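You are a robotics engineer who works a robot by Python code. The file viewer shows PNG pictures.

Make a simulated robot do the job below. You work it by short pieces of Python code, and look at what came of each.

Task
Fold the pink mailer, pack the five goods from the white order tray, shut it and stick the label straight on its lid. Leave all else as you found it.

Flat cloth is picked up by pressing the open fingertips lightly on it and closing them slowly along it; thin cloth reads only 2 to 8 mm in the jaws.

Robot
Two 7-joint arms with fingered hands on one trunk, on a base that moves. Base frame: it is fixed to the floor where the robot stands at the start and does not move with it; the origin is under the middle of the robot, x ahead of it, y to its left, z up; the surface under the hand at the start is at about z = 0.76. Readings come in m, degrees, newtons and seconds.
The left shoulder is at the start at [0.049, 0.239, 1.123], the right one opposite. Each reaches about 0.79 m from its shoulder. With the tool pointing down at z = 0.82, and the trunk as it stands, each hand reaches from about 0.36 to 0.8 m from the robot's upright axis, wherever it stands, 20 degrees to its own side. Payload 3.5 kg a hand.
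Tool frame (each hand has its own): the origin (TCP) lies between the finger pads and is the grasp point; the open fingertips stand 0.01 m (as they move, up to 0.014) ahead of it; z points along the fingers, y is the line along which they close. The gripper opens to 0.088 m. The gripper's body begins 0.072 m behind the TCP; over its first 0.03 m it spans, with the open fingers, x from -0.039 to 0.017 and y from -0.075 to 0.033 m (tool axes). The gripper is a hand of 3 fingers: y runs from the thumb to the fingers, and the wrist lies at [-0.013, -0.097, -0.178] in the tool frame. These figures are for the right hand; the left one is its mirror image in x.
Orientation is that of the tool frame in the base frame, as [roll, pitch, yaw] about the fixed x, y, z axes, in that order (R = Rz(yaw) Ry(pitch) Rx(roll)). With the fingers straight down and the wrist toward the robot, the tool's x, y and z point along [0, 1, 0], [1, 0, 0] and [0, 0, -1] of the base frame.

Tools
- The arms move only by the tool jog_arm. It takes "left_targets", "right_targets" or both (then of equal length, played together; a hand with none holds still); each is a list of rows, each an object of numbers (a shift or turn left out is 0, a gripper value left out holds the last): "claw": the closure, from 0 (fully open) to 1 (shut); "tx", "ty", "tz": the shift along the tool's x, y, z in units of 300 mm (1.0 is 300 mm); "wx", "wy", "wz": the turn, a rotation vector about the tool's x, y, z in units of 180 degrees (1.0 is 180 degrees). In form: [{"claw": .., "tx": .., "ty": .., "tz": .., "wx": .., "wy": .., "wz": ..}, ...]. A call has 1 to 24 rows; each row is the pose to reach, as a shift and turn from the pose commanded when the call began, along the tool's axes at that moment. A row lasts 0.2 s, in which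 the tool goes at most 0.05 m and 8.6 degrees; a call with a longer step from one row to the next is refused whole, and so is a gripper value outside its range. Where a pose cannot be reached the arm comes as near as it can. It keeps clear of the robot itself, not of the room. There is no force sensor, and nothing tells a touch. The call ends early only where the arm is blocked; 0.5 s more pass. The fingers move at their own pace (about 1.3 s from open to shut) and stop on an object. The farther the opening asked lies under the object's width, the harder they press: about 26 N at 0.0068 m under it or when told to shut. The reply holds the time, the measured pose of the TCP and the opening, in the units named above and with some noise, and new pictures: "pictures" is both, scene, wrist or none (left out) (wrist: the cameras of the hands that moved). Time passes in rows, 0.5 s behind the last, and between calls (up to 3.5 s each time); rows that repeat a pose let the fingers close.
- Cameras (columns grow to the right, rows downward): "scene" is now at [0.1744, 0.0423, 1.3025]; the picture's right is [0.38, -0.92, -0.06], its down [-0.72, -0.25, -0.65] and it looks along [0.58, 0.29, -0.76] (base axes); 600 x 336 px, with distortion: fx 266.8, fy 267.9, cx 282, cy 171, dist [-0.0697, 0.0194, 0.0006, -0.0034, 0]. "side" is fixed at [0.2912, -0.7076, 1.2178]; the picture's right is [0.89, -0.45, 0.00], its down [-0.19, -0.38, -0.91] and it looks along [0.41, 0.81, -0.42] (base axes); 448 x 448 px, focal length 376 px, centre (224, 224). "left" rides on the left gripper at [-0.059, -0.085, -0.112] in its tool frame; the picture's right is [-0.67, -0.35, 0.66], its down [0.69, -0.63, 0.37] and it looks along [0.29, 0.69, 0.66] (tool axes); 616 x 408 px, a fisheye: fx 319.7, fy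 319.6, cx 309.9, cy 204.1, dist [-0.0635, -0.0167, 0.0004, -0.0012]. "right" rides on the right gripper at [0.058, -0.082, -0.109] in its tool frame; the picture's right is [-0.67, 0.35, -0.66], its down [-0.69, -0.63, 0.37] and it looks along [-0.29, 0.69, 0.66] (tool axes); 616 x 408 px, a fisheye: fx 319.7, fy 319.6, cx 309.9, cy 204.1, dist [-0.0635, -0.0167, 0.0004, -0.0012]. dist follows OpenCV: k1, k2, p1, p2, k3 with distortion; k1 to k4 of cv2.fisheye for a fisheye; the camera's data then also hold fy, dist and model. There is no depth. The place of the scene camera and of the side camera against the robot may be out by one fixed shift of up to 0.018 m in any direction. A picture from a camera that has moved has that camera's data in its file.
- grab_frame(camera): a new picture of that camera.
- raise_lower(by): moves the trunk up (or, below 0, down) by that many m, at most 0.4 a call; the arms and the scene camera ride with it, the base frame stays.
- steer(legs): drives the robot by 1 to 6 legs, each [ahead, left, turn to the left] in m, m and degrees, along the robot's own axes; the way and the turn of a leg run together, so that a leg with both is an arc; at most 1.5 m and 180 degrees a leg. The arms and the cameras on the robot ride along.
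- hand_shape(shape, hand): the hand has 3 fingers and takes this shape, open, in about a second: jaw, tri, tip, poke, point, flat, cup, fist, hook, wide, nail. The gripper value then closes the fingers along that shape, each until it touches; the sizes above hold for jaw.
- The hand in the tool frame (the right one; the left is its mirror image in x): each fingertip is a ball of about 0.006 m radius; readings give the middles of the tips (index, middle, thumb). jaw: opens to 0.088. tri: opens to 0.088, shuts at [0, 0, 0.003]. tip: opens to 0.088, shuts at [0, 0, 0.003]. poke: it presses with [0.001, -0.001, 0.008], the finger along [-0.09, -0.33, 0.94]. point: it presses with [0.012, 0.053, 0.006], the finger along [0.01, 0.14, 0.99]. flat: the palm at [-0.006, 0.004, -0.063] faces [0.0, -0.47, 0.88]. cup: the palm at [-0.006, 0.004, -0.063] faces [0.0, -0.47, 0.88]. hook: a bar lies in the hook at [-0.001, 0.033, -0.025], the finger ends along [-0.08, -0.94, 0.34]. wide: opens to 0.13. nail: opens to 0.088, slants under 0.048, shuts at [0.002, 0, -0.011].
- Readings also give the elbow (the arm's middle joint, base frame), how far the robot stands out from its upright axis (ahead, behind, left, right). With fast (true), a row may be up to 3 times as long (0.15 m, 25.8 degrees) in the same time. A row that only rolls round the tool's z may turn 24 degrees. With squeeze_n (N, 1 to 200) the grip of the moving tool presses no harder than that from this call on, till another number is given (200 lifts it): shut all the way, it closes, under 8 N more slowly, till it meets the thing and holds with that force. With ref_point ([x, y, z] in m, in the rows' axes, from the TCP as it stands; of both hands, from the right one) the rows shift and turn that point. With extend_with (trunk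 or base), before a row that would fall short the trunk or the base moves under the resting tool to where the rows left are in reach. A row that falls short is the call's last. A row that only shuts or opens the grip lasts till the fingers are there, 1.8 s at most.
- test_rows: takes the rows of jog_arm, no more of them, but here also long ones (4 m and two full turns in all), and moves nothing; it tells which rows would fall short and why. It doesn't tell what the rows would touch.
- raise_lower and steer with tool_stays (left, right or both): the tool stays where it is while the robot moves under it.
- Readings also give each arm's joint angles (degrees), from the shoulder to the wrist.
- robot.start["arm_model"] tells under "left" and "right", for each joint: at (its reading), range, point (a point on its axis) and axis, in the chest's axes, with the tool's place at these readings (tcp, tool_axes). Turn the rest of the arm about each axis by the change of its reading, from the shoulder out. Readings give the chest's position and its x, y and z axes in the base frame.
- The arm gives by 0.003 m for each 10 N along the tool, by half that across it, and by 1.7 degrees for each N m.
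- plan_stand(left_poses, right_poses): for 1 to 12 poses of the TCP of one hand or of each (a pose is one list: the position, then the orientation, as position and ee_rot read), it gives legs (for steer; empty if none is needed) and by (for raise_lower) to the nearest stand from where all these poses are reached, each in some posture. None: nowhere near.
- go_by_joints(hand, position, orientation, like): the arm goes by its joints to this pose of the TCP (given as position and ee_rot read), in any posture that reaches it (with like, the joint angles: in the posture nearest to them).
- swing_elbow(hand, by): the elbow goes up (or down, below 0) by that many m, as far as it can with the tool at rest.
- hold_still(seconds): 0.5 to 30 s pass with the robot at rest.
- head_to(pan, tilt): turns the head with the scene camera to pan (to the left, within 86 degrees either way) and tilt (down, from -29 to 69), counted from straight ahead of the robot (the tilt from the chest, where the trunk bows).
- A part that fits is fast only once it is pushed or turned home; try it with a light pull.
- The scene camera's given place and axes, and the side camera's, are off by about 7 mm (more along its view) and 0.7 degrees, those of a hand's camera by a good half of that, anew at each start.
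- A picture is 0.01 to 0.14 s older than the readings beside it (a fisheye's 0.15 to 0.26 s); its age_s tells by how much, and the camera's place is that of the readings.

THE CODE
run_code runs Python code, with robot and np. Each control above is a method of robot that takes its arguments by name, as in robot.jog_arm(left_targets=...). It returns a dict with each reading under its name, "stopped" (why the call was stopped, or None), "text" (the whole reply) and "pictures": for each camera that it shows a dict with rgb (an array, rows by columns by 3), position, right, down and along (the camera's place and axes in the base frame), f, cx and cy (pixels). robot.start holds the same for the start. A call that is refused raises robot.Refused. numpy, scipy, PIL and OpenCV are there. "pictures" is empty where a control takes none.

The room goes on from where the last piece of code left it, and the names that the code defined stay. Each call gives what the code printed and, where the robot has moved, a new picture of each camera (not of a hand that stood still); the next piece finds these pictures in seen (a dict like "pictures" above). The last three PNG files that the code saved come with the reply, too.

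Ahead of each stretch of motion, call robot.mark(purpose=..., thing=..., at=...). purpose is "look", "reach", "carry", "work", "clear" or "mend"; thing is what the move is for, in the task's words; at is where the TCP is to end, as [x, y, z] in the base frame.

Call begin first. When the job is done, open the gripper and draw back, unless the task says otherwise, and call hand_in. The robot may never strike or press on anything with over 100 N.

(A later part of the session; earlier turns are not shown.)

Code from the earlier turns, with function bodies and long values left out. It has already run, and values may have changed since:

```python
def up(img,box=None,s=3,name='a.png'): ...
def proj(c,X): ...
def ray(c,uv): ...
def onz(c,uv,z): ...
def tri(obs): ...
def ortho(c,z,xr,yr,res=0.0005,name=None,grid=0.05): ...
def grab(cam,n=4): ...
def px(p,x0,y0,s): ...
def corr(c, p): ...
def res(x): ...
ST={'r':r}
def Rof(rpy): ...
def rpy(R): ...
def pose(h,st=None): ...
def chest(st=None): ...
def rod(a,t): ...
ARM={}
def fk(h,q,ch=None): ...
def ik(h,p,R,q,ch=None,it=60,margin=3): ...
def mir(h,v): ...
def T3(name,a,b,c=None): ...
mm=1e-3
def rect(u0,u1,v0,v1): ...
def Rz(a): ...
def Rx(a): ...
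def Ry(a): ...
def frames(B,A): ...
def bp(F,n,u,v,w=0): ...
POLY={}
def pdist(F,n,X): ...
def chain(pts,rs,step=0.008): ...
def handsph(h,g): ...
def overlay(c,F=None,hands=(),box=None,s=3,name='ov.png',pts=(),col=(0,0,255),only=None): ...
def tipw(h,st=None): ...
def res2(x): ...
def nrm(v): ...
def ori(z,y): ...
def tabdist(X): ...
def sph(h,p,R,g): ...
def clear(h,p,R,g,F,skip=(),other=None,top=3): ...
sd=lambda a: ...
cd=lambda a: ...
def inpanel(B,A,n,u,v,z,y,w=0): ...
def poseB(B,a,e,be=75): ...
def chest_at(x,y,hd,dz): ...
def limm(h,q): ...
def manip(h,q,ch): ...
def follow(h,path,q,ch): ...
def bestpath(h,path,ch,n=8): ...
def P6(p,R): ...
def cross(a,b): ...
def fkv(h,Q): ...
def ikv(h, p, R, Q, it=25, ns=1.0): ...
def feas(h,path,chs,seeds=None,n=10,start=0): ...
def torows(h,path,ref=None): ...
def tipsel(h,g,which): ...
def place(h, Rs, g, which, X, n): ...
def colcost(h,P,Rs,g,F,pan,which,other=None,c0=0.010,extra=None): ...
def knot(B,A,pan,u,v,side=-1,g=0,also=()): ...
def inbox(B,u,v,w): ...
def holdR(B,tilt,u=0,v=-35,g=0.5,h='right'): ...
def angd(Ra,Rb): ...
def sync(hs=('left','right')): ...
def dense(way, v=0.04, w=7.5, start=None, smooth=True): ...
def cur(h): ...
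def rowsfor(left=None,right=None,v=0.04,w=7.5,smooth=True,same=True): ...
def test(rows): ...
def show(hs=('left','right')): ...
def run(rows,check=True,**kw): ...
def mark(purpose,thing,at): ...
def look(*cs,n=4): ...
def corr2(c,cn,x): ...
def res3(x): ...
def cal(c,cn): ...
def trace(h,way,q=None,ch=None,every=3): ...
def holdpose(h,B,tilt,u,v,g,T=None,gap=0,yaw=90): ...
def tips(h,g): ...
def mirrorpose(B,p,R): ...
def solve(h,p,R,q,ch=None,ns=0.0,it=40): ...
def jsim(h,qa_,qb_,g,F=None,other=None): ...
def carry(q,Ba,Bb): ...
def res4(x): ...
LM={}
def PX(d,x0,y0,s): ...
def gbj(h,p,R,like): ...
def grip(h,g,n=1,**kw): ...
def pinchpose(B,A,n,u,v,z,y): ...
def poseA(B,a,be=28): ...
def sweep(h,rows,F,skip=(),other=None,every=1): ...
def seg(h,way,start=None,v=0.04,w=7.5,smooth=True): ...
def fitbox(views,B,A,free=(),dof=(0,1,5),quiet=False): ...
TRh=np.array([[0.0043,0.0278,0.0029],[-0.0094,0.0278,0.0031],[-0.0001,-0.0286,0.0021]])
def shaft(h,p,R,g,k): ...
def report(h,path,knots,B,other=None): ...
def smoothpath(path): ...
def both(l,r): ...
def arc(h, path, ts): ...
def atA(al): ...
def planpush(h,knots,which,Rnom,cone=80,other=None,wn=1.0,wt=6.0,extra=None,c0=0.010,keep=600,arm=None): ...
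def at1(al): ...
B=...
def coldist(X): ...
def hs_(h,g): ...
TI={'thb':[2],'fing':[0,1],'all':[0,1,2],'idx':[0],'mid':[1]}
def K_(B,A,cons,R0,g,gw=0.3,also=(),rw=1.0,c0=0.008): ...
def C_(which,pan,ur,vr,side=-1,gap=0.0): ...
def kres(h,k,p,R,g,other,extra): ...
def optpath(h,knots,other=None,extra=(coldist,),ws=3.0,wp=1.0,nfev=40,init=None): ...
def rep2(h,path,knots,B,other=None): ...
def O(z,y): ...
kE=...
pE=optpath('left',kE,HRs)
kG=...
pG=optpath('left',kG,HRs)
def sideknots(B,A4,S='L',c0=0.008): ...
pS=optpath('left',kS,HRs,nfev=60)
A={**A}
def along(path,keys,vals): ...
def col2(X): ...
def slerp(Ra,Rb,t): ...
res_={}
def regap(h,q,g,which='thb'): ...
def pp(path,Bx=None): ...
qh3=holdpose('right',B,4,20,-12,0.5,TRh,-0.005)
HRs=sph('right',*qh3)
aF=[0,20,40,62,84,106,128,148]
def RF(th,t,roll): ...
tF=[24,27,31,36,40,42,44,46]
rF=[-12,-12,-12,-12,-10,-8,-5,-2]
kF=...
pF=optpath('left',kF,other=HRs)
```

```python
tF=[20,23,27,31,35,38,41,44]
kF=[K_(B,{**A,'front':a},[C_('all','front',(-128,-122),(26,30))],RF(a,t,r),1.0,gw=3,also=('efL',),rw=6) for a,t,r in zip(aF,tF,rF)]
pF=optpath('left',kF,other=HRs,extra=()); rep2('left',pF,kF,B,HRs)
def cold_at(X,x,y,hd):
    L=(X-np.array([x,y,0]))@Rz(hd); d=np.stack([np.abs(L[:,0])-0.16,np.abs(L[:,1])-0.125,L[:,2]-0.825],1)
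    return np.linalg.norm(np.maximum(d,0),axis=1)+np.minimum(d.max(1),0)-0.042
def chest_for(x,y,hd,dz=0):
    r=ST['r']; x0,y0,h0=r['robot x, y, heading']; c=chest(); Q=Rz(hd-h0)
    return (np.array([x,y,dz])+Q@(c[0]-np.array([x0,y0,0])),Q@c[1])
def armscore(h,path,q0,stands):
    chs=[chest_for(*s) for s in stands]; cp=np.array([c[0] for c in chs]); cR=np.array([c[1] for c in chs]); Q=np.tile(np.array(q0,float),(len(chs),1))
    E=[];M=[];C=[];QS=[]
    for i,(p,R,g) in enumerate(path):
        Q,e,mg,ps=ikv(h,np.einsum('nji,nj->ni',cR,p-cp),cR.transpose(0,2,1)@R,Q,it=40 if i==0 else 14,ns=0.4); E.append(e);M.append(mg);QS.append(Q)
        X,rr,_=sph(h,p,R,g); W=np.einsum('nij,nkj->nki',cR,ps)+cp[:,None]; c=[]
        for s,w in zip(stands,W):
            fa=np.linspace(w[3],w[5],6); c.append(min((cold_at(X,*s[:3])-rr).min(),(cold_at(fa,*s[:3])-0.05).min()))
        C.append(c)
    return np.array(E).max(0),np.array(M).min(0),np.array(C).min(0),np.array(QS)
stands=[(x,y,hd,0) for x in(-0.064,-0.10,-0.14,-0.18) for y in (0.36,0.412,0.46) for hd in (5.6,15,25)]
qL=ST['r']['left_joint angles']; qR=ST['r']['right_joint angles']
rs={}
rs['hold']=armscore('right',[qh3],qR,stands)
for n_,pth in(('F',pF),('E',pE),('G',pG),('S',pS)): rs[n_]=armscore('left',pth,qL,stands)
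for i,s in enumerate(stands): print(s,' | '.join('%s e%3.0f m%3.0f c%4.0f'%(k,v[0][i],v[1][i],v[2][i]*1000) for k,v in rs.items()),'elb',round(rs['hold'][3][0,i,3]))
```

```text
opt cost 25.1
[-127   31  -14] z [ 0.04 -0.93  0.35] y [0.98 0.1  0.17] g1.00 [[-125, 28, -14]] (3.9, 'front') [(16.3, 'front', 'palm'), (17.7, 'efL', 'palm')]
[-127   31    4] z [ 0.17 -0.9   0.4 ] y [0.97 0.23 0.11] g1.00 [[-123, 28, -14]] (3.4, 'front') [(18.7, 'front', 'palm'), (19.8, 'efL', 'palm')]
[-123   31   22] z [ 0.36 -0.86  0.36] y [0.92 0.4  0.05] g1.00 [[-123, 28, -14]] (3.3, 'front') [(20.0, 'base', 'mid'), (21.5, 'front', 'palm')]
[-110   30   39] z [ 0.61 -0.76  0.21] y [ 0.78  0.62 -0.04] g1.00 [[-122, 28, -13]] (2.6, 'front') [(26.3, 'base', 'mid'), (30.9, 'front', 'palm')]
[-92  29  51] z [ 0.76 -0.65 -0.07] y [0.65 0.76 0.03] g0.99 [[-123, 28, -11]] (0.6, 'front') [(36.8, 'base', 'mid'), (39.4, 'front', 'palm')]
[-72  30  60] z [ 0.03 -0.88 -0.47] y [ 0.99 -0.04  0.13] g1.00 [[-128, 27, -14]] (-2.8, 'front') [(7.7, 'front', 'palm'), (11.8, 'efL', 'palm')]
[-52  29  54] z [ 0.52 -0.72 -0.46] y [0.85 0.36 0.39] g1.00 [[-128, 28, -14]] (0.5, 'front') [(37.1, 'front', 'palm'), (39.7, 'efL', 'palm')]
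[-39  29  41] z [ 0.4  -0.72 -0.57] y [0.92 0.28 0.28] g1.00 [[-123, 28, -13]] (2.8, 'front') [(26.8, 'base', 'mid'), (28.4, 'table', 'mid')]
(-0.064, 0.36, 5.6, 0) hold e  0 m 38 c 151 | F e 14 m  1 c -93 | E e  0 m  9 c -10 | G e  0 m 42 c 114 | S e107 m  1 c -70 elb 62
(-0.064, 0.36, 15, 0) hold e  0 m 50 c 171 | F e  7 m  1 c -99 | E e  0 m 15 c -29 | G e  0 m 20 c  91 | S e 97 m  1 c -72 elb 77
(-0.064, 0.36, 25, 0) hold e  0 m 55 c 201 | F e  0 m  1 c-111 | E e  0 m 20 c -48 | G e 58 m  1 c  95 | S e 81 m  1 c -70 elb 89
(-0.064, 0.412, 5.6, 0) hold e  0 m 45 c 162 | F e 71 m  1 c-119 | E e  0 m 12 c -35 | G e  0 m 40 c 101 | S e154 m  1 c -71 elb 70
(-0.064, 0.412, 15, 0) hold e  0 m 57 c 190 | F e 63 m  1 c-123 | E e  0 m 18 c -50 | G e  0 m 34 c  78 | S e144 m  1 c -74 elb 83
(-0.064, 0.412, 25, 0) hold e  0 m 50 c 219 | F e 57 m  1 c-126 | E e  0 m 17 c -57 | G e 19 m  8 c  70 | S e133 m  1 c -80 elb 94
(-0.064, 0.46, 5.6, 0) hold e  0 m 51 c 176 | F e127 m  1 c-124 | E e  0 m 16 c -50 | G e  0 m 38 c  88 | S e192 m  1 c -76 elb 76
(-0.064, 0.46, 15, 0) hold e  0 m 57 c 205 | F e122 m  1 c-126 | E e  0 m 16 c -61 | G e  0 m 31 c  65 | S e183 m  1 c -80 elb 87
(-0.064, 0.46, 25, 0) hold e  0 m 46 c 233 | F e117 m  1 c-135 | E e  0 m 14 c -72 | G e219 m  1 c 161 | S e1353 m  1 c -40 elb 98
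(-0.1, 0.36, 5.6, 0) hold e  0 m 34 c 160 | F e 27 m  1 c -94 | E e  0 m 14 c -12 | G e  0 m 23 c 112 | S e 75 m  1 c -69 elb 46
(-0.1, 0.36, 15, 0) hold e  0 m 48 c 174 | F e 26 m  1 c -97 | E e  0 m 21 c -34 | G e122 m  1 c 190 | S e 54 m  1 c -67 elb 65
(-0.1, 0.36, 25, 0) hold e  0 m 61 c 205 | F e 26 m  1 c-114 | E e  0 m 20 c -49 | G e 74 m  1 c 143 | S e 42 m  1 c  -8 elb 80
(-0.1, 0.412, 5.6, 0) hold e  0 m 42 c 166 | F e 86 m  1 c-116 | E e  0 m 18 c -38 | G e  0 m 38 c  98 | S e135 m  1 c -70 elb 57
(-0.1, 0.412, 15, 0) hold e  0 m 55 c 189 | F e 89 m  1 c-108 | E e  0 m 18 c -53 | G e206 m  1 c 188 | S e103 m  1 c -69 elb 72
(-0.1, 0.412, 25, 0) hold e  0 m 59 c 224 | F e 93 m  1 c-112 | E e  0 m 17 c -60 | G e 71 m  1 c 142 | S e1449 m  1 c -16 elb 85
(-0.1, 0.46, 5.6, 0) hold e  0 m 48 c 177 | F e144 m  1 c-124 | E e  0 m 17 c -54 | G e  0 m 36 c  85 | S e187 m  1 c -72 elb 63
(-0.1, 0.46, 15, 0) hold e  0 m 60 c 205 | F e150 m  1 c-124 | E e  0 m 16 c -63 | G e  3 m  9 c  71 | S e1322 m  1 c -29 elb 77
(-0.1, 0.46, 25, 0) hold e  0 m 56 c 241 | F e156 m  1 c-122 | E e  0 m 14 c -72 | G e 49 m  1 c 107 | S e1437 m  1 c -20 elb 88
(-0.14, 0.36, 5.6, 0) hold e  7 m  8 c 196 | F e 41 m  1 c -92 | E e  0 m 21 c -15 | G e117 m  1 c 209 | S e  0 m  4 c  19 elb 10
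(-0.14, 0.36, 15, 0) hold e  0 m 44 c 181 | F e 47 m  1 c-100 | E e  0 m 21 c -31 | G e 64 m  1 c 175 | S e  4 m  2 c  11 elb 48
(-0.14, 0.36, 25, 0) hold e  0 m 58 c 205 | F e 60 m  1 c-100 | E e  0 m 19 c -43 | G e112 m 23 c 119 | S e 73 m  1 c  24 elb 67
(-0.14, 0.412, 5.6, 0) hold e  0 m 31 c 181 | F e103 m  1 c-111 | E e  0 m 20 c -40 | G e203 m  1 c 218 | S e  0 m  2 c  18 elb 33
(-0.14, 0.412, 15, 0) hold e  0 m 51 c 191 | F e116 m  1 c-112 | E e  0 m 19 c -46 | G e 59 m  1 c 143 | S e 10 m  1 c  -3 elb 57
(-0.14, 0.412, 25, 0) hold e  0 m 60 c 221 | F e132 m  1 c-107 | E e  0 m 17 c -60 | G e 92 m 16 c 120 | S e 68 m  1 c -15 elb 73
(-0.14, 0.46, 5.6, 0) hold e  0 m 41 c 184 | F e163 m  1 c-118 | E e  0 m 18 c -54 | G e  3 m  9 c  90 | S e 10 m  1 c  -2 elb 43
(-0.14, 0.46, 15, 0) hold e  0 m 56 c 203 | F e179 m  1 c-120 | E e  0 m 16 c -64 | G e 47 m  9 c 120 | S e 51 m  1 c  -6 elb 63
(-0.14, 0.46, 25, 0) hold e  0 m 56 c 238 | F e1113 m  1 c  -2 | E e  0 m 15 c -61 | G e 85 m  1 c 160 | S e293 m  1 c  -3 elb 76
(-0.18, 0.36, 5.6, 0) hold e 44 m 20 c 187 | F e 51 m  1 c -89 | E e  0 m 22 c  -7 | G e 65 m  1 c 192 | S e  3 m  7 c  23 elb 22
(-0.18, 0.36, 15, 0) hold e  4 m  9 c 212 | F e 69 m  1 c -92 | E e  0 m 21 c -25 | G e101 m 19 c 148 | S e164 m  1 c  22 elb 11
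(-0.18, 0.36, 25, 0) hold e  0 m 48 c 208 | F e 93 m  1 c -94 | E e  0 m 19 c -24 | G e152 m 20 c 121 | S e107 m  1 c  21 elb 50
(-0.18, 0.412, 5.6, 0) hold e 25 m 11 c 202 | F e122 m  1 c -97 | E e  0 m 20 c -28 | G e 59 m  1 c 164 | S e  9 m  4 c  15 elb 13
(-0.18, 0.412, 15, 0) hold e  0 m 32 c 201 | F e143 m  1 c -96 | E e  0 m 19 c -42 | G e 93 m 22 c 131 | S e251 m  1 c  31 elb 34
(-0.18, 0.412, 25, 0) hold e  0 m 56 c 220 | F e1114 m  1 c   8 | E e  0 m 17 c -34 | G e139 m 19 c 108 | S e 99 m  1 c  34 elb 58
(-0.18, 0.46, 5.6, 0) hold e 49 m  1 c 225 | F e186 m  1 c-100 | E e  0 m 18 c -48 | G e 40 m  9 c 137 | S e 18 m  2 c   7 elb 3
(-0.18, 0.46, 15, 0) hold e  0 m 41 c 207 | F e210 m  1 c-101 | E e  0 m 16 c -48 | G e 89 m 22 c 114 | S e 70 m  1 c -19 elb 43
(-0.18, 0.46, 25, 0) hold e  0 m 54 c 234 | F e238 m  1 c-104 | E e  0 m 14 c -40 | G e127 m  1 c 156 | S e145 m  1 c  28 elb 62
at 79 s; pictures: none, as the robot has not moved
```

```python
def touchpose(h,F,pan,u,v,R,g,which='all',side=-1,gap=0.0):
    t,Q=F[pan]; T=tips(h,g)[TI[which]]@R.T; L=T@Q; hg=L[:,2]*side
    m=L.mean(0); loc=np.array([u*mm-m[0],v*mm-m[1],side*(0.0068+gap-hg.min())])
    return (t+Q@loc,R,g)
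def S2cur(q,s):   # pose wanted in the room when robot stands at s -> equivalent pose for the present stand
    x0,y0,h0=ST['r']['robot x, y, heading']; Q=Rz(h0-s[2]); dz=s[3] if len(s)>3 else 0
    return (np.array([x0,y0,0])+Q@(q[0]-np.array([s[0],s[1],dz])),Q@q[1],q[2])
def short(t): 
    return 'OK' if 'every row is in reach' in t else t[:230].replace('\n',' / ')
def tst(h,path,s=None,full=False):
    P_=[S2cur(q,s) if s is not None else q for q in path]
    t=robot.test_rows(**{h+'_targets':torows(h,P_)})['text']
    return t if full else short(t)
def mkF(t0,t1,r0,r1,v,r=55,ths=np.array([0,20,40,62,84,106,128,148.])):
    out=[]
    for a in ths:
        s=a/148; R=RF(a,t0+(t1-t0)*s,r0+(r1-r0)*s); out.append(touchpose('left',frames(B,{**A,'front':a}),'front',-72.4-r,v,R,1.0))
    return out
pF=mkF(20,40,-12,-2,30); rep2('left',pF,kF,B,HRs)
pre=(pF[0][0]+B[1]@np.array([-0.035,0.03,-0.012]),pF[0][1],1.0)
print(tst('left',[pre]+pF,full=True))
```

```text
[-129   33  -14] z [-0.   -0.94  0.34] y [0.98 0.07 0.18] g1.00 [[-127, 30, -13]] (3.1, 'front') [(14.9, 'front', 'palm'), (15.8, 'efL', 'palm')]
[-131   33    6] z [ 0.13 -0.92  0.36] y [0.98 0.19 0.12] g1.00 [[-127, 30, -14]] (1.9, 'front') [(14.6, 'front', 'palm'), (15.3, 'efL', 'palm')]
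[-126   33   25] z [ 0.28 -0.9   0.33] y [0.95 0.31 0.06] g1.00 [[-127, 30, -14]] (1.2, 'front') [(15.1, 'front', 'palm'), (15.7, 'efL', 'palm')]
[-112   32   43] z [ 0.42 -0.88  0.22] y [0.9  0.44 0.04] g1.00 [[-127, 30, -12]] (-3.7, 'front') [(16.7, 'front', 'palm'), (17.3, 'efL', 'palm')]
[-92  32  55] z [ 0.52 -0.85  0.05] y [0.85 0.52 0.1 ] g1.00 [[-127, 30, -11]] (-7.1, 'front') [(20.0, 'front', 'palm'), (20.9, 'efL', 'palm')]
[-73  31  58] z [ 0.54 -0.83 -0.16] y [0.84 0.51 0.2 ] g1.00 [[-127, 30, -13]] (-6.1, 'front') [(23.5, 'front', 'palm'), (24.3, 'efL', 'palm')]
[-52  31  54] z [ 0.48 -0.8  -0.37] y [0.88 0.41 0.26] g1.00 [[-127, 30, -14]] (-2.4, 'front') [(28.8, 'front', 'palm'), (29.8, 'efL', 'palm')]
[-35  31  43] z [ 0.34 -0.77 -0.55] y [0.94 0.26 0.22] g1.00 [[-127, 30, -14]] (1.0, 'front') [(26.0, 'other:idx', 'idx'), (28.6, 'base', 'mid')]
left hand would fall short: row 2, 3, 4, 5, 6, 7 (row 2: the arm would meet the robot's body; short by 0.012 m and 0.0 degrees; another posture of the arm reaches the last pose; with extend_with the robot looks for a place from which the rows are in reach)
left fingertips at the last pose, as now bent (base frame): [[0.437, 0.505, 0.815], [0.435, 0.513, 0.803], [0.371, 0.476, 0.795]]
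at 79 s; pictures: scene, side
```

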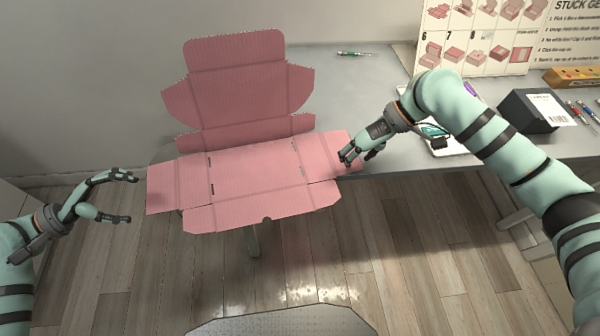

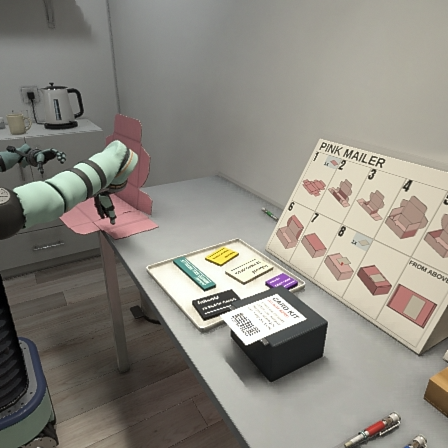

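```python
def touch2(h,F,pan,u,v,R,g,which='all',side=-1,gap=0.0):
    # as touchpose, but the nearest part of any finger counts
    p,R,g=touchpose(h,F,pan,u,v,R,g,which,side,gap)
    X,rr,lab=sph(h,p,R,g); t,Q=F[pan]; L=(X-t)@Q; a=POLY[pan]
    sel=np.isin(lab,['idx','mid','thb'])&(L[:,0]>a[:,0].min()-0.002)&(L[:,0]<a[:,0].max()+0.002)&(L[:,1]>a[:,1].min()-0.002)&(L[:,1]<a[:,1].max()+0.002)
    d=(L[sel,2]*side-rr[sel]-0.0008-gap).min()
    return (p-Q[:,2]*side*min(d,0),R,g)
thsF=np.array([0,20,40,62,84,106,128,148.])
def mkF2(ts,rolls,v,r=55):
    return [touch2('left',frames(B,{**A,'front':a}),'front',-72.4-r,v,RF(a,t,ro),1.0) for a,t,ro in zip(thsF,ts,rolls)]
cands={'roll':mkF2([17,17,18,20,24,30,36,42],[0,20,40,55,62,62,58,52],34),
       'roll2':mkF2([17,17,18,20,24,30,36,42],[10,30,45,55,55,50,40,30],34),
       'roll3':mkF2([17,17,18,20,24,30,36,42],[0,20,40,55,62,62,58,52],50)}
for k,pth in cands.items():
    print(k); rep2('left',pth,kF,B,HRs)
    pre=(pth[0][0]+B[1]@np.array([-0.03,0.05,-0.012]),pth[0][1],1.0)
    for s in (None,(-0.09,0.40,5.6),(-0.10,0.39,10)):
        print('  ',s,tst('left',[pre]+pth,s))
```

```text
roll
[-129   37  -12] z [-0.   -0.96  0.29] y [1. 0. 0.] g1.00 [[-127, 34, -13]] (3.7, 'front') [(13.8, 'front', 'palm'), (14.1, 'efL', 'palm')]
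[-130   37    8] z [ 0.1  -0.96  0.27] y [ 0.94  0.   -0.34] g1.00 [[-127, 34, -13]] (3.7, 'front') [(13.8, 'front', 'palm'), (14.1, 'efL', 'palm')]
[-124   37   27] z [ 0.2  -0.95  0.24] y [ 0.77 -0.   -0.64] g1.00 [[-127, 34, -13]] (4.0, 'front') [(15.0, 'front', 'palm'), (15.3, 'efL', 'palm')]
[-111   37   44] z [ 0.3  -0.94  0.16] y [ 0.56  0.04 -0.83] g1.00 [[-127, 34, -13]] (3.8, 'front') [(15.9, 'front', 'palm'), (16.2, 'efL', 'palm')]
[-92  37  55] z [ 0.4  -0.91  0.04] y [ 0.41  0.14 -0.9 ] g1.00 [[-127, 34, -14]] (3.3, 'front') [(17.7, 'front', 'palm'), (17.9, 'efL', 'palm')]
[-71  37  59] z [ 0.48 -0.87 -0.14] y [ 0.32  0.32 -0.89] g1.00 [[-127, 34, -13]] (3.3, 'front') [(21.4, 'front', 'palm'), (21.6, 'efL', 'palm')]
[-49  36  54] z [ 0.46 -0.81 -0.36] y [ 0.33  0.54 -0.78] g1.00 [[-127, 34, -12]] (0.1, 'front') [(24.1, 'base', 'mid'), (25.7, 'front', 'palm')]
[-34  35  45] z [ 0.35 -0.74 -0.57] y [ 0.51  0.66 -0.55] g1.00 [[-127, 34, -15]] (0.0, 'front') [(24.9, 'base', 'mid'), (26.5, 'table', 'mid')]
   None left hand would fall short: row 8, 9 (row 8: joint 3, 5 at its end (1 is at the shoulder); short by 0.007 m and 5.0 degrees; another posture of the arm reaches the last pose; with extend_with the robot looks for a place from which
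   (-0.09, 0.4, 5.6) OK
   (-0.1, 0.39, 10) OK
roll2
[-129   37  -11] z [-0.   -0.96  0.29] y [ 0.99 -0.05 -0.16] g1.00 [[-127, 34, -12]] (4.3, 'front') [(16.1, 'efL', 'palm'), (16.1, 'front', 'palm')]
[-129   37    9] z [ 0.1  -0.96  0.27] y [ 0.87 -0.05 -0.49] g1.00 [[-127, 34, -12]] (4.3, 'front') [(16.1, 'efL', 'palm'), (16.1, 'front', 'palm')]
[-123   37   27] z [ 0.2  -0.95  0.24] y [ 0.71 -0.03 -0.7 ] g1.00 [[-127, 34, -12]] (4.7, 'front') [(16.1, 'front', 'palm'), (16.5, 'efL', 'palm')]
[-111   37   44] z [ 0.3  -0.94  0.16] y [ 0.56  0.04 -0.83] g1.00 [[-127, 34, -13]] (3.8, 'front') [(15.9, 'front', 'palm'), (16.2, 'efL', 'palm')]
[-93  37  55] z [ 0.4  -0.91  0.04] y [ 0.5   0.18 -0.84] g1.00 [[-127, 34, -14]] (2.6, 'front') [(16.5, 'front', 'palm'), (16.6, 'efL', 'palm')]
[-71  36  59] z [ 0.48 -0.87 -0.14] y [ 0.49  0.39 -0.78] g1.00 [[-127, 34, -13]] (2.4, 'front') [(19.9, 'front', 'palm'), (20.0, 'efL', 'palm')]
[-53  35  56] z [ 0.46 -0.81 -0.36] y [ 0.61  0.59 -0.53] g1.00 [[-127, 34, -16]] (0.0, 'front') [(30.9, 'front', 'palm'), (31.3, 'efL', 'palm')]
[-36  35  45] z [ 0.35 -0.74 -0.57] y [ 0.81  0.54 -0.2 ] g1.00 [[-127, 34, -15]] (-0.0, 'front') [(26.9, 'other:idx', 'idx'), (28.4, 'base', 'mid')]
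   None OK
   (-0.09, 0.4, 5.6) OK
   (-0.1, 0.39, 10) OK
roll3
[-129   53  -12] z [-0.   -0.96  0.29] y [1. 0. 0.] g1.00 [[-127, 50, -13]] (3.7, 'front') [(13.8, 'efL', 'palm'), (16.6, 'front', 'palm')]
[-130   53    8] z [ 0.1  -0.96  0.27] y [ 0.94  0.   -0.34] g1.00 [[-127, 50, -13]] (3.7, 'front') [(13.8, 'efL', 'palm'), (16.6, 'front', 'palm')]
[-124   53   27] z [ 0.2  -0.95  0.24] y [ 0.77 -0.   -0.64] g1.00 [[-127, 50, -13]] (4.0, 'front') [(15.0, 'efL', 'palm'), (17.6, 'front', 'palm')]
[-111   53   44] z [ 0.3  -0.94  0.16] y [ 0.56  0.04 -0.83] g1.00 [[-127, 50, -13]] (3.8, 'front') [(15.9, 'efL', 'palm'), (18.5, 'front', 'palm')]
[-92  53  55] z [ 0.4  -0.91  0.04] y [ 0.41  0.14 -0.9 ] g1.00 [[-127, 50, -14]] (3.3, 'front') [(17.7, 'efL', 'palm'), (20.3, 'front', 'palm')]
[-71  53  59] z [ 0.48 -0.87 -0.14] y [ 0.32  0.32 -0.89] g1.00 [[-127, 50, -13]] (3.3, 'front') [(21.4, 'efL', 'palm'), (22.7, 'base', 'mid')]
[-49  52  54] z [ 0.46 -0.81 -0.36] y [ 0.33  0.54 -0.78] g1.00 [[-127, 50, -12]] (0.1, 'front') [(24.1, 'base', 'mid'), (25.7, 'efL', 'palm')]
[-34  51  45] z [ 0.35 -0.74 -0.57] y [ 0.51  0.66 -0.55] g1.00 [[-127, 50, -15]] (0.0, 'front') [(24.9, 'base', 'mid'), (26.7, 'table', 'mid')]
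   None OK
   (-0.09, 0.4, 5.6) OK
   (-0.1, 0.39, 10) OK
at 79 s; pictures: scene, side
```

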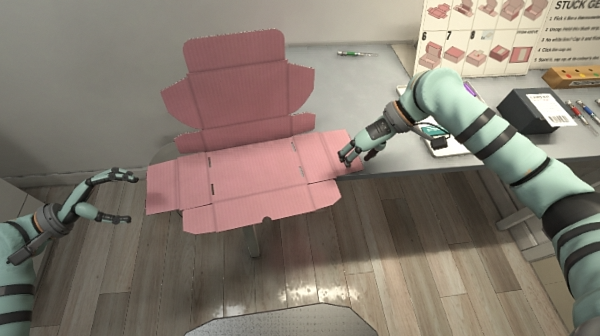

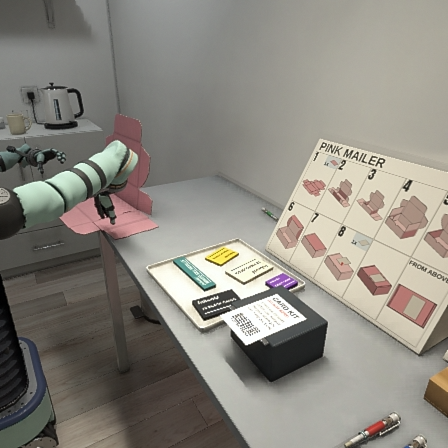

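```python
F=frames(B,A); pF=cands['roll2']
def sh(q,du=0,dv=0,dw=0,g=None,v=None,Bx=None):
    Bx=Bx or B
    o=(q[0]+Bx[1]@np.array([du,dv,dw])*mm,q[1],q[2] if g is None else g)
    return o+((v,) if v else ())
Lc=cur('left')
wl=[(inbox(B,-135,222,20),slerp(Lc[1],pF[0][1],0.6),0.8),(inbox(B,-140,180,-30),pF[0][1],1.0),sh(pF[0],-3,60,-14),sh(pF[0],0,0,-7,v=0.03)]
ll=seg('left',wl)
Rc=cur('right')
wr=[(inbox(B,-15,-100,55),slerp(Rc[1],qh3[1],0.6),0.5),sh(qh3,0,-5,28),sh(qh3,0,0,9,v=0.015),sh(qh3,v=0.005)]
rr_=seg('right',wr)
rows=both(ll,rr_); print(len(ll),len(rr_))
print(sweep('left',rows,F)); print(sweep('right',{'right':rr_[:-3]},F)); print(test(rows))
```

```text
12 9
[((7.0, 'front', 'idx'), 11), ((10.6, 'front', 'idx'), 10), ((13.6, 'front', 'idx'), 9)]
[((20.4, 'base', 'thb'), 5), ((33.0, 'base', 'thb'), 4), ((43.4, 'base', 'thb'), 3)]
every row is in reach
at 79 s; pictures: scene, side
```

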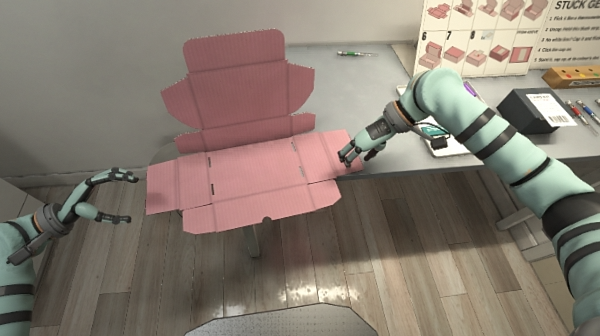

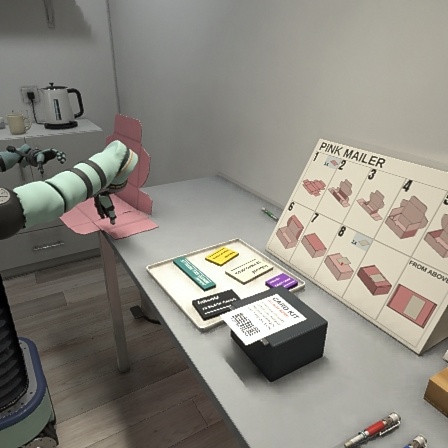

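```python
mark('reach','pink mailer: front wall (right hand holds the base)',ll[-1][0])
run(rows)
K=look('scene','left')
print(ST['r']['right_fingertips'],ST['r']['left_fingertips'])
overlay(K['scene'],F,hands=[('left',*cur('left')),('right',*cur('right'))],box=(100,10,420,290),s=3,name='a.png')
```

```text
left p [0.309 0.481 0.743] dp mm [-0.2  0.4  0.3] dR 0.1 w 0.0001 q [-5.2, -1.2, -9.8, 85.0, 133.0, -55.0, -3.7]
right p [0.465 0.461 0.772] dp mm [ 0.8 -0.1  6.6] dR 0.7 w 0.0444 q [58.1, 22.8, -41.7, 71.4, 99.5, -82.1, -34.0]
t 82.4 chest [-0.0447, 0.418, 1.1218] None
[[0.0044, 0.0282, 0.0026], [-0.0091, 0.0283, 0.0031], [-0.0013, -0.0292, 0.0028]] [[-0.0054, -0.0044, 0.0005], [0.0114, 0.0003, 0.001], [0.0023, 0.0083, -0.0031]]
at 82 s; pictures: scene, right, left, side, a.png
```

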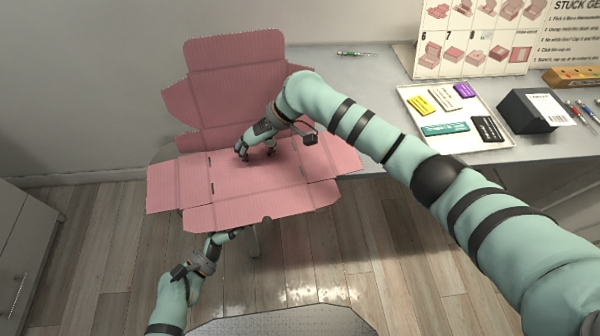

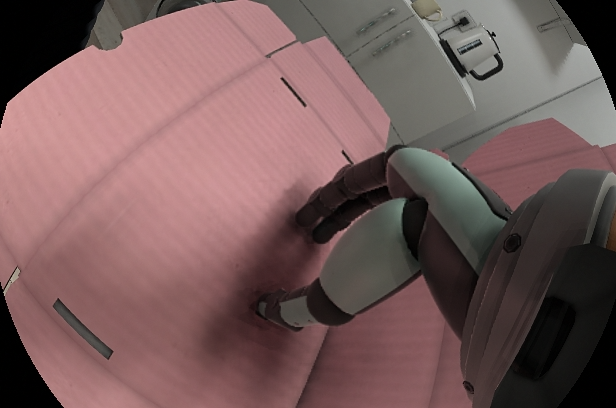

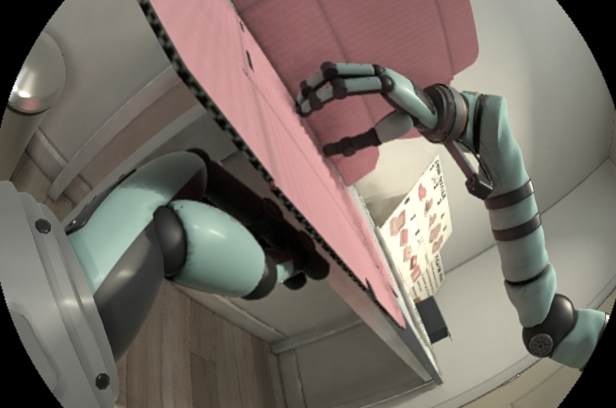

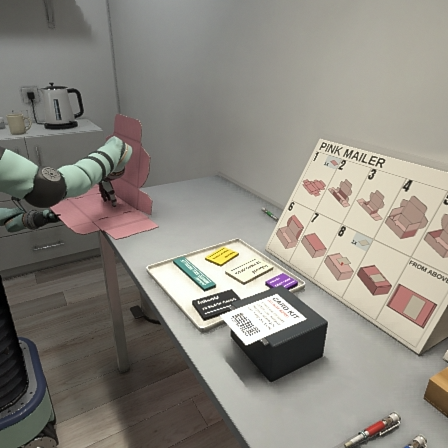

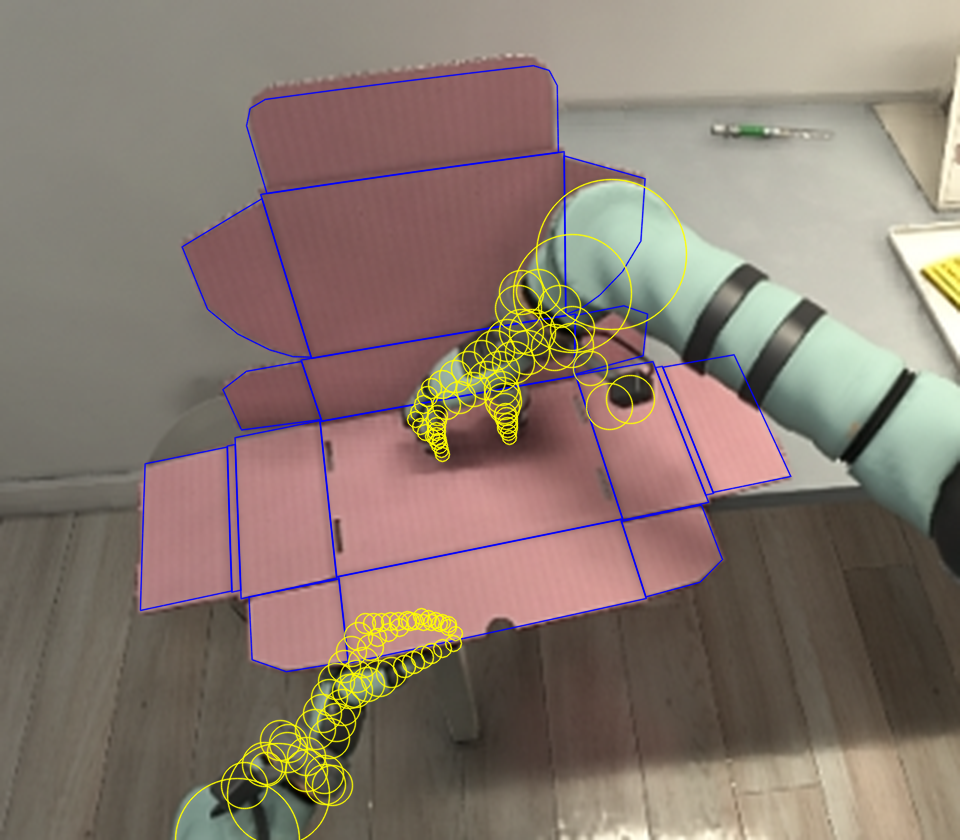

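```python
TL1=np.array(ST['r']['left_fingertips'])
def touchT(F,pan,u,v,R,g,T,side=-1,gap=0.0):
    t,Q=F[pan]; L=(np.array(T)@R.T)@Q; hg=L[:,2]*side; w=np.exp(-(hg-hg.min())/0.002); m=(L*w[:,None]).sum(0)/w.sum()
    return (t+Q@np.array([u*mm-m[0],v*mm-m[1],side*(0.0068+gap-hg.min())]),R,g)
tsF=[17,17,18,20,24,30,36,42,45]; roF=[10,30,45,55,55,50,40,30,26]; thF=[0,20,40,62,84,106,128,148,165]
def qF(a,r=54,gap=0):
    R=RF(min(a,155),np.interp(a,thF,tsF),np.interp(a,thF,roF))
    return touchT(frames(B,{**A,'front':a}),'front',-72.4-r,33,R,1.0,TL1,gap=gap)
for a in (0,40,84,128,148,160): 
    q=qF(a); pp([q]); print(clear('left',*q,frames(B,{**A,'front':a}),other=HRs,top=3))
ll=seg('left',[qF(a)+(0.012,) for a in (0,20,40,62,84,106,125)])
print(len(ll))
mark('work','pink mailer: fold front wall up',ll[-1][0])
run({'left':ll})
print(ST['r']['left_fingertips']); show()
K=look('scene','right','left')
Ft=frames(B,{**A,'front':120})
overlay(K['scene'],Ft,box=(100,10,420,290),s=3,name='a.png'); overlay(K['right'],Ft,s=1.5,name='b.png')
```

```text
[-123.   32.  -13.] z [-0.   -0.96  0.29] y [ 0.99 -0.05 -0.16] g 1.00
[(1.3, 'front', 'idx'), (3.9, 'front', 'thb'), (14.0, 'efL', 'thb')]
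[-119.   32.   23.] z [ 0.2  -0.95  0.24] y [ 0.71 -0.03 -0.7 ] g 1.00
[(0.4, 'front', 'idx'), (4.1, 'front', 'thb'), (13.7, 'front', 'mid')]
[-87.  32.  50.] z [ 0.4  -0.91  0.04] y [ 0.5   0.18 -0.84] g 1.00
[(-5.0, 'front', 'idx'), (4.5, 'front', 'thb'), (5.1, 'front', 'mid')]
[-46.  27.  52.] z [ 0.46 -0.81 -0.36] y [ 0.61  0.59 -0.53] g 1.00
[(-7.6, 'front', 'mid'), (-2.0, 'front', 'idx'), (8.7, 'front', 'thb')]
[-28.  28.  42.] z [ 0.35 -0.74 -0.57] y [ 0.81  0.54 -0.2 ] g 1.00
[(-6.4, 'front', 'mid'), (2.3, 'front', 'idx'), (8.0, 'front', 'thb')]
[-21.  28.  34.] z [ 0.29 -0.72 -0.63] y [ 0.87  0.47 -0.13] g 1.00
[(-2.4, 'front', 'mid'), (5.8, 'front', 'idx'), (8.4, 'front', 'thb')]
21
left p [0.39  0.488 0.816] dp mm [0.5 2.3 0.4] dR 0.3 w 0.0001 q [56.3, 42.8, -80.2, 123.0, 152.0, 89.6, -11.5]
t 87.3 chest [-0.0437, 0.4194, 1.123] None
[[-0.0052, -0.0014, 0.0023], [0.0096, 0.0007, 0.0028], [0.0022, 0.0073, -0.0012]]
left p [0.39  0.488 0.816] dp mm [0.5 2.3 0.4] dR 0.3 w 0.0001 q [56.3, 42.8, -80.2, 123.0, 152.0, 89.6, -11.5]
right p [0.466 0.461 0.773] dp mm [ 1.7 -0.4  7.3] dR 0.7 w 0.0428 q [58.0, 22.8, -41.7, 71.3, 99.3, -81.9, -34.2]
t 87.3 chest [-0.0437, 0.4194, 1.123] None
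at 89 s; pictures: scene, left, side, a.png, b.png
```

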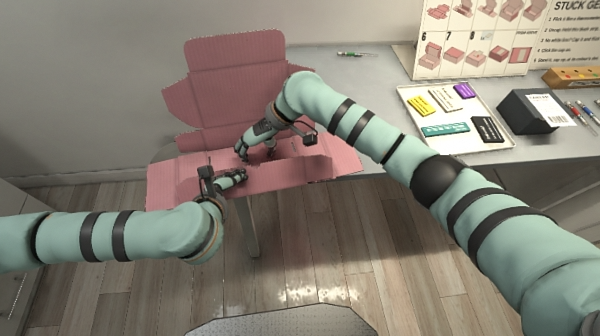

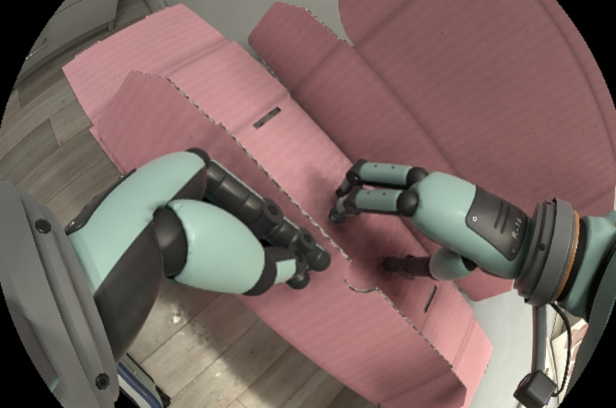

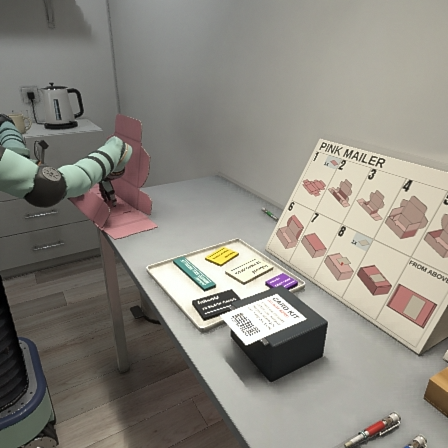

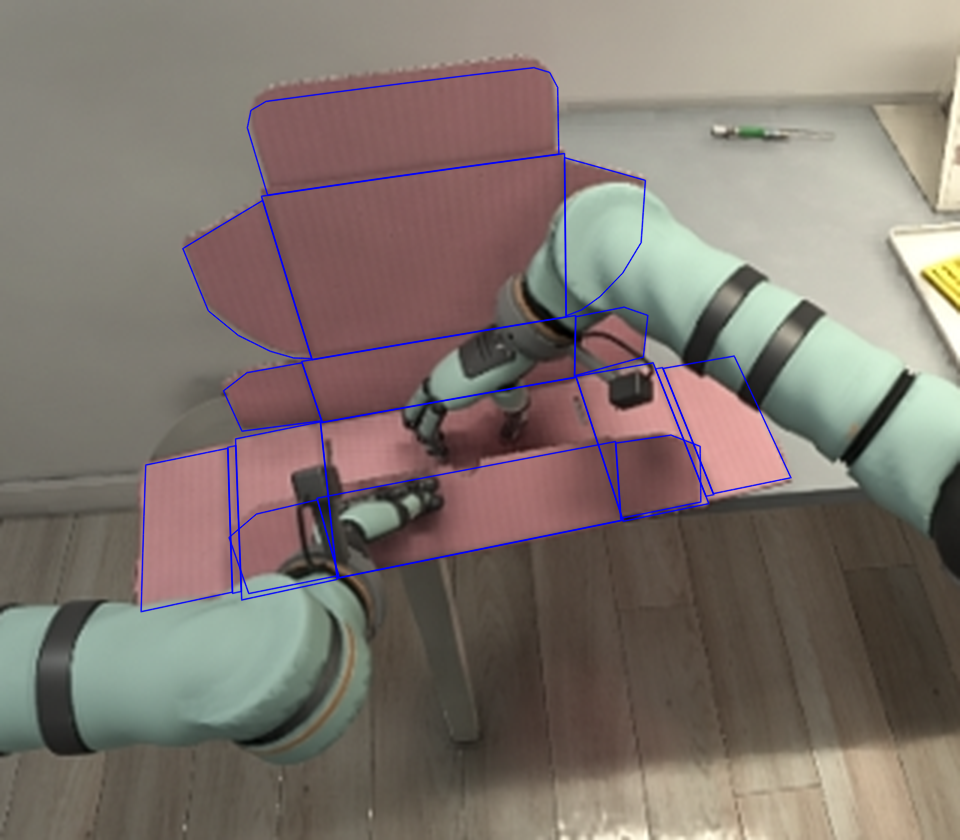

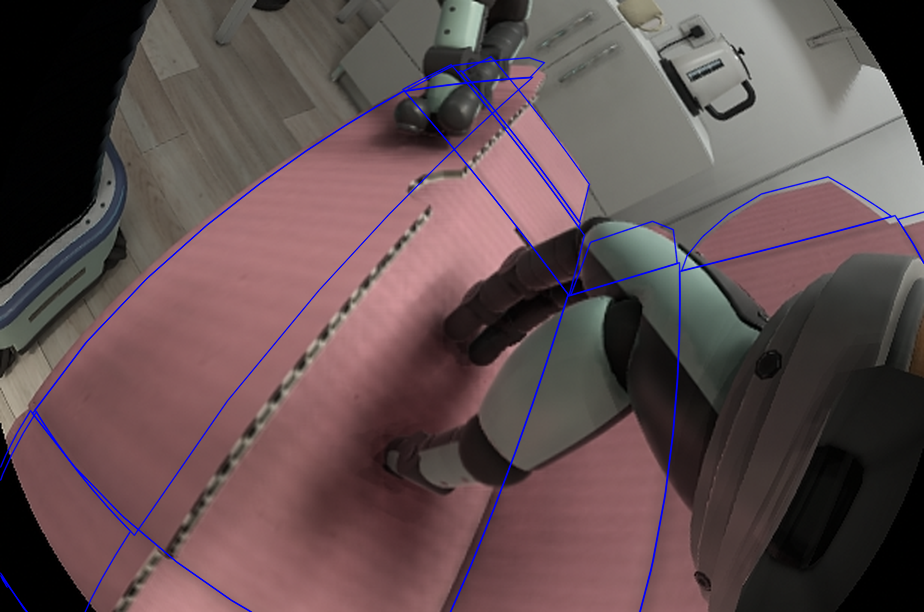

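```python
Ft=frames(B,{**A,'front':133})
overlay(K['left'],Ft,s=1.5,name='a.png'); overlay(K['right'],Ft,s=1.5,name='b.png')
print(tst('left',[qF(a) for a in (135,145,155)]))
```

```text
OK
at 91 s; pictures: scene, side, a.png, b.png
```

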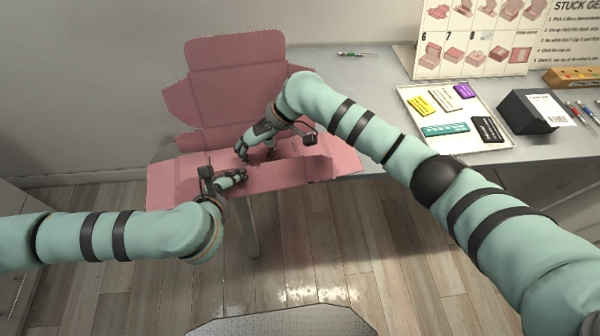

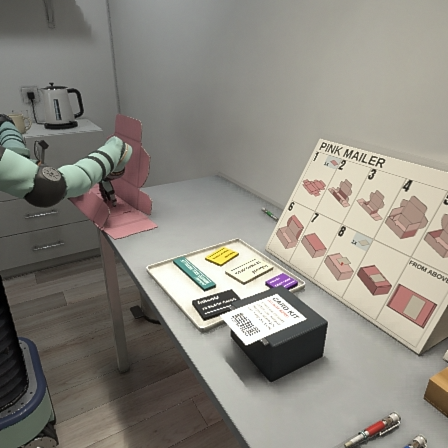

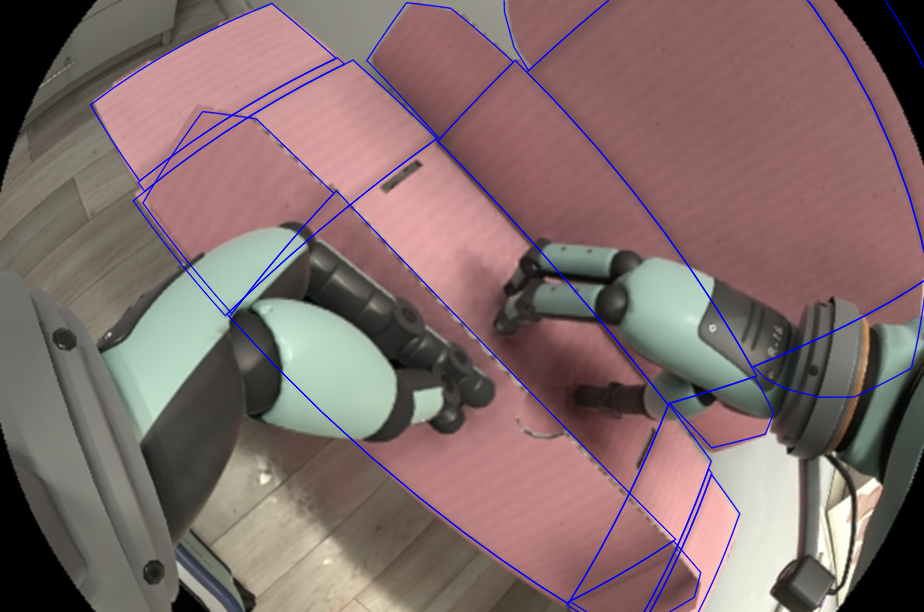

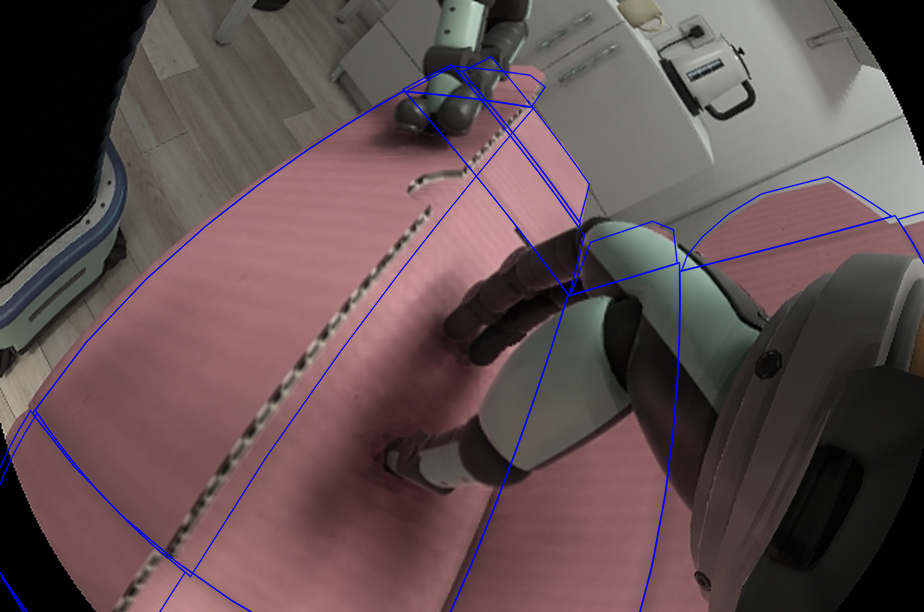

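```python
ll=seg('left',[qF(a)+(0.008,) for a in (135,145,153)])
mark('work','pink mailer: crease front wall',ll[-1][0])
run({'left':ll})
print(ST['r']['left_fingertips']); show()
K=look('right','left')
Ft=frames(B,{**A,'front':148})
overlay(K['left'],Ft,s=1.5,name='a.png'); overlay(K['right'],Ft,s=1.5,name='b.png')
```

```text
left p [0.409 0.493 0.805] dp mm [-3.6  1.5  4.5] dR 0.4 w 0.0001 q [67.3, 44.2, -89.0, 118.3, 156.1, 85.4, -34.7]
t 93.8 chest [-0.0465, 0.4168, 1.1222] None
[[-0.0058, -0.0011, 0.0025], [0.0086, -0.0067, -0.0011], [0.001, 0.0051, 0.0008]]
left p [0.409 0.493 0.805] dp mm [-3.6  1.5  4.5] dR 0.4 w 0.0001 q [67.3, 44.2, -89.0, 118.3, 156.1, 85.4, -34.7]
right p [0.466 0.461 0.773] dp mm [ 1.5 -0.3  7.4] dR 0.9 w 0.0429 q [58.1, 22.6, -41.6, 70.6, 99.4, -81.9, -34.9]
t 93.8 chest [-0.0465, 0.4168, 1.1222] None
at 94 s; pictures: scene, left, side, a.png, b.png
```

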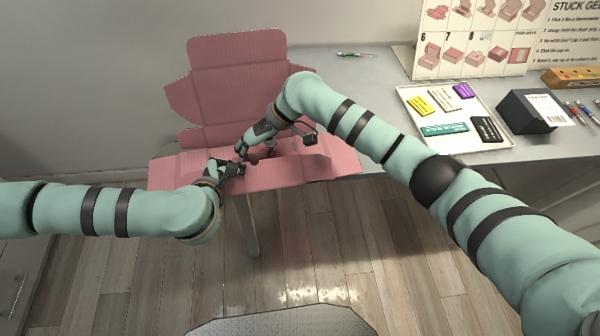

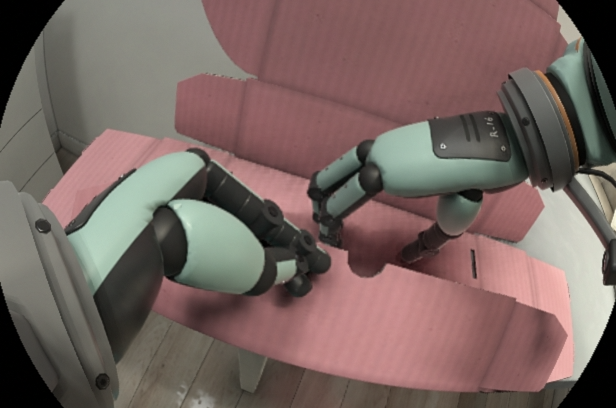

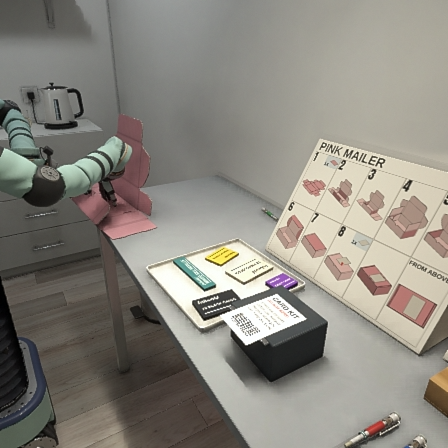

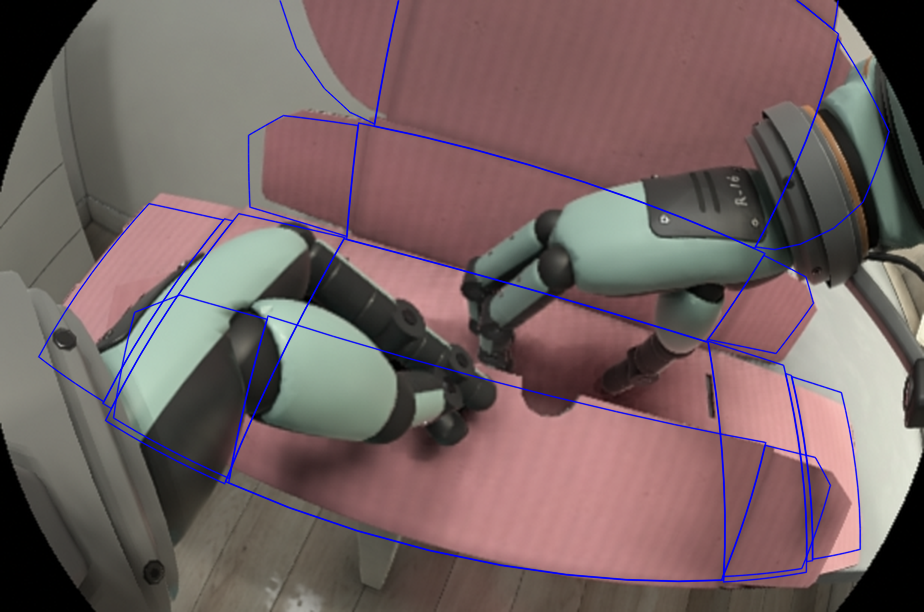

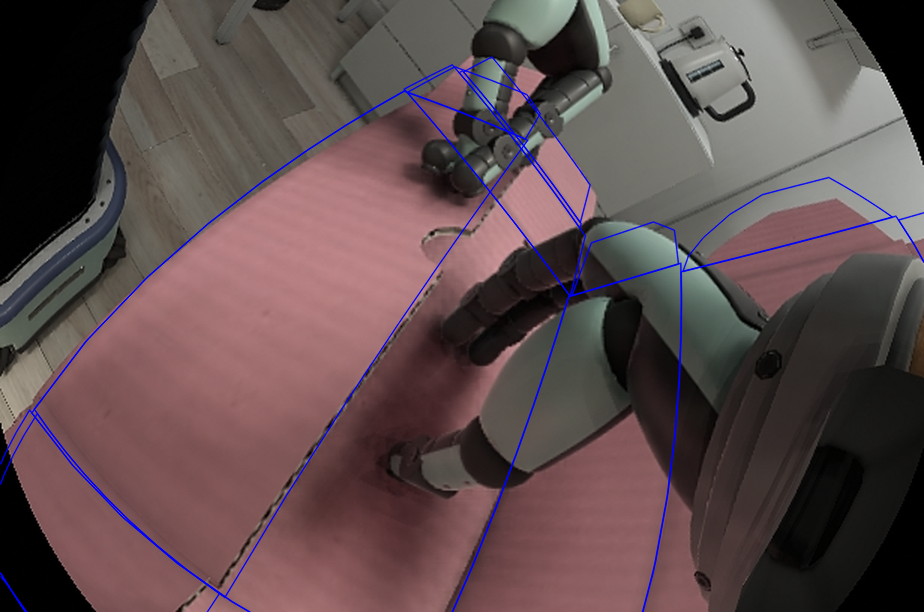

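```python
K.update(look('scene'))
overlay(K['scene'],None,box=(130,10,390,220),s=4,name='a.png')
overlay(K['left'],None,box=(0,0,616,408),s=2,name='b.png')
```

```text
at 94 s; pictures: a.png, b.png
```

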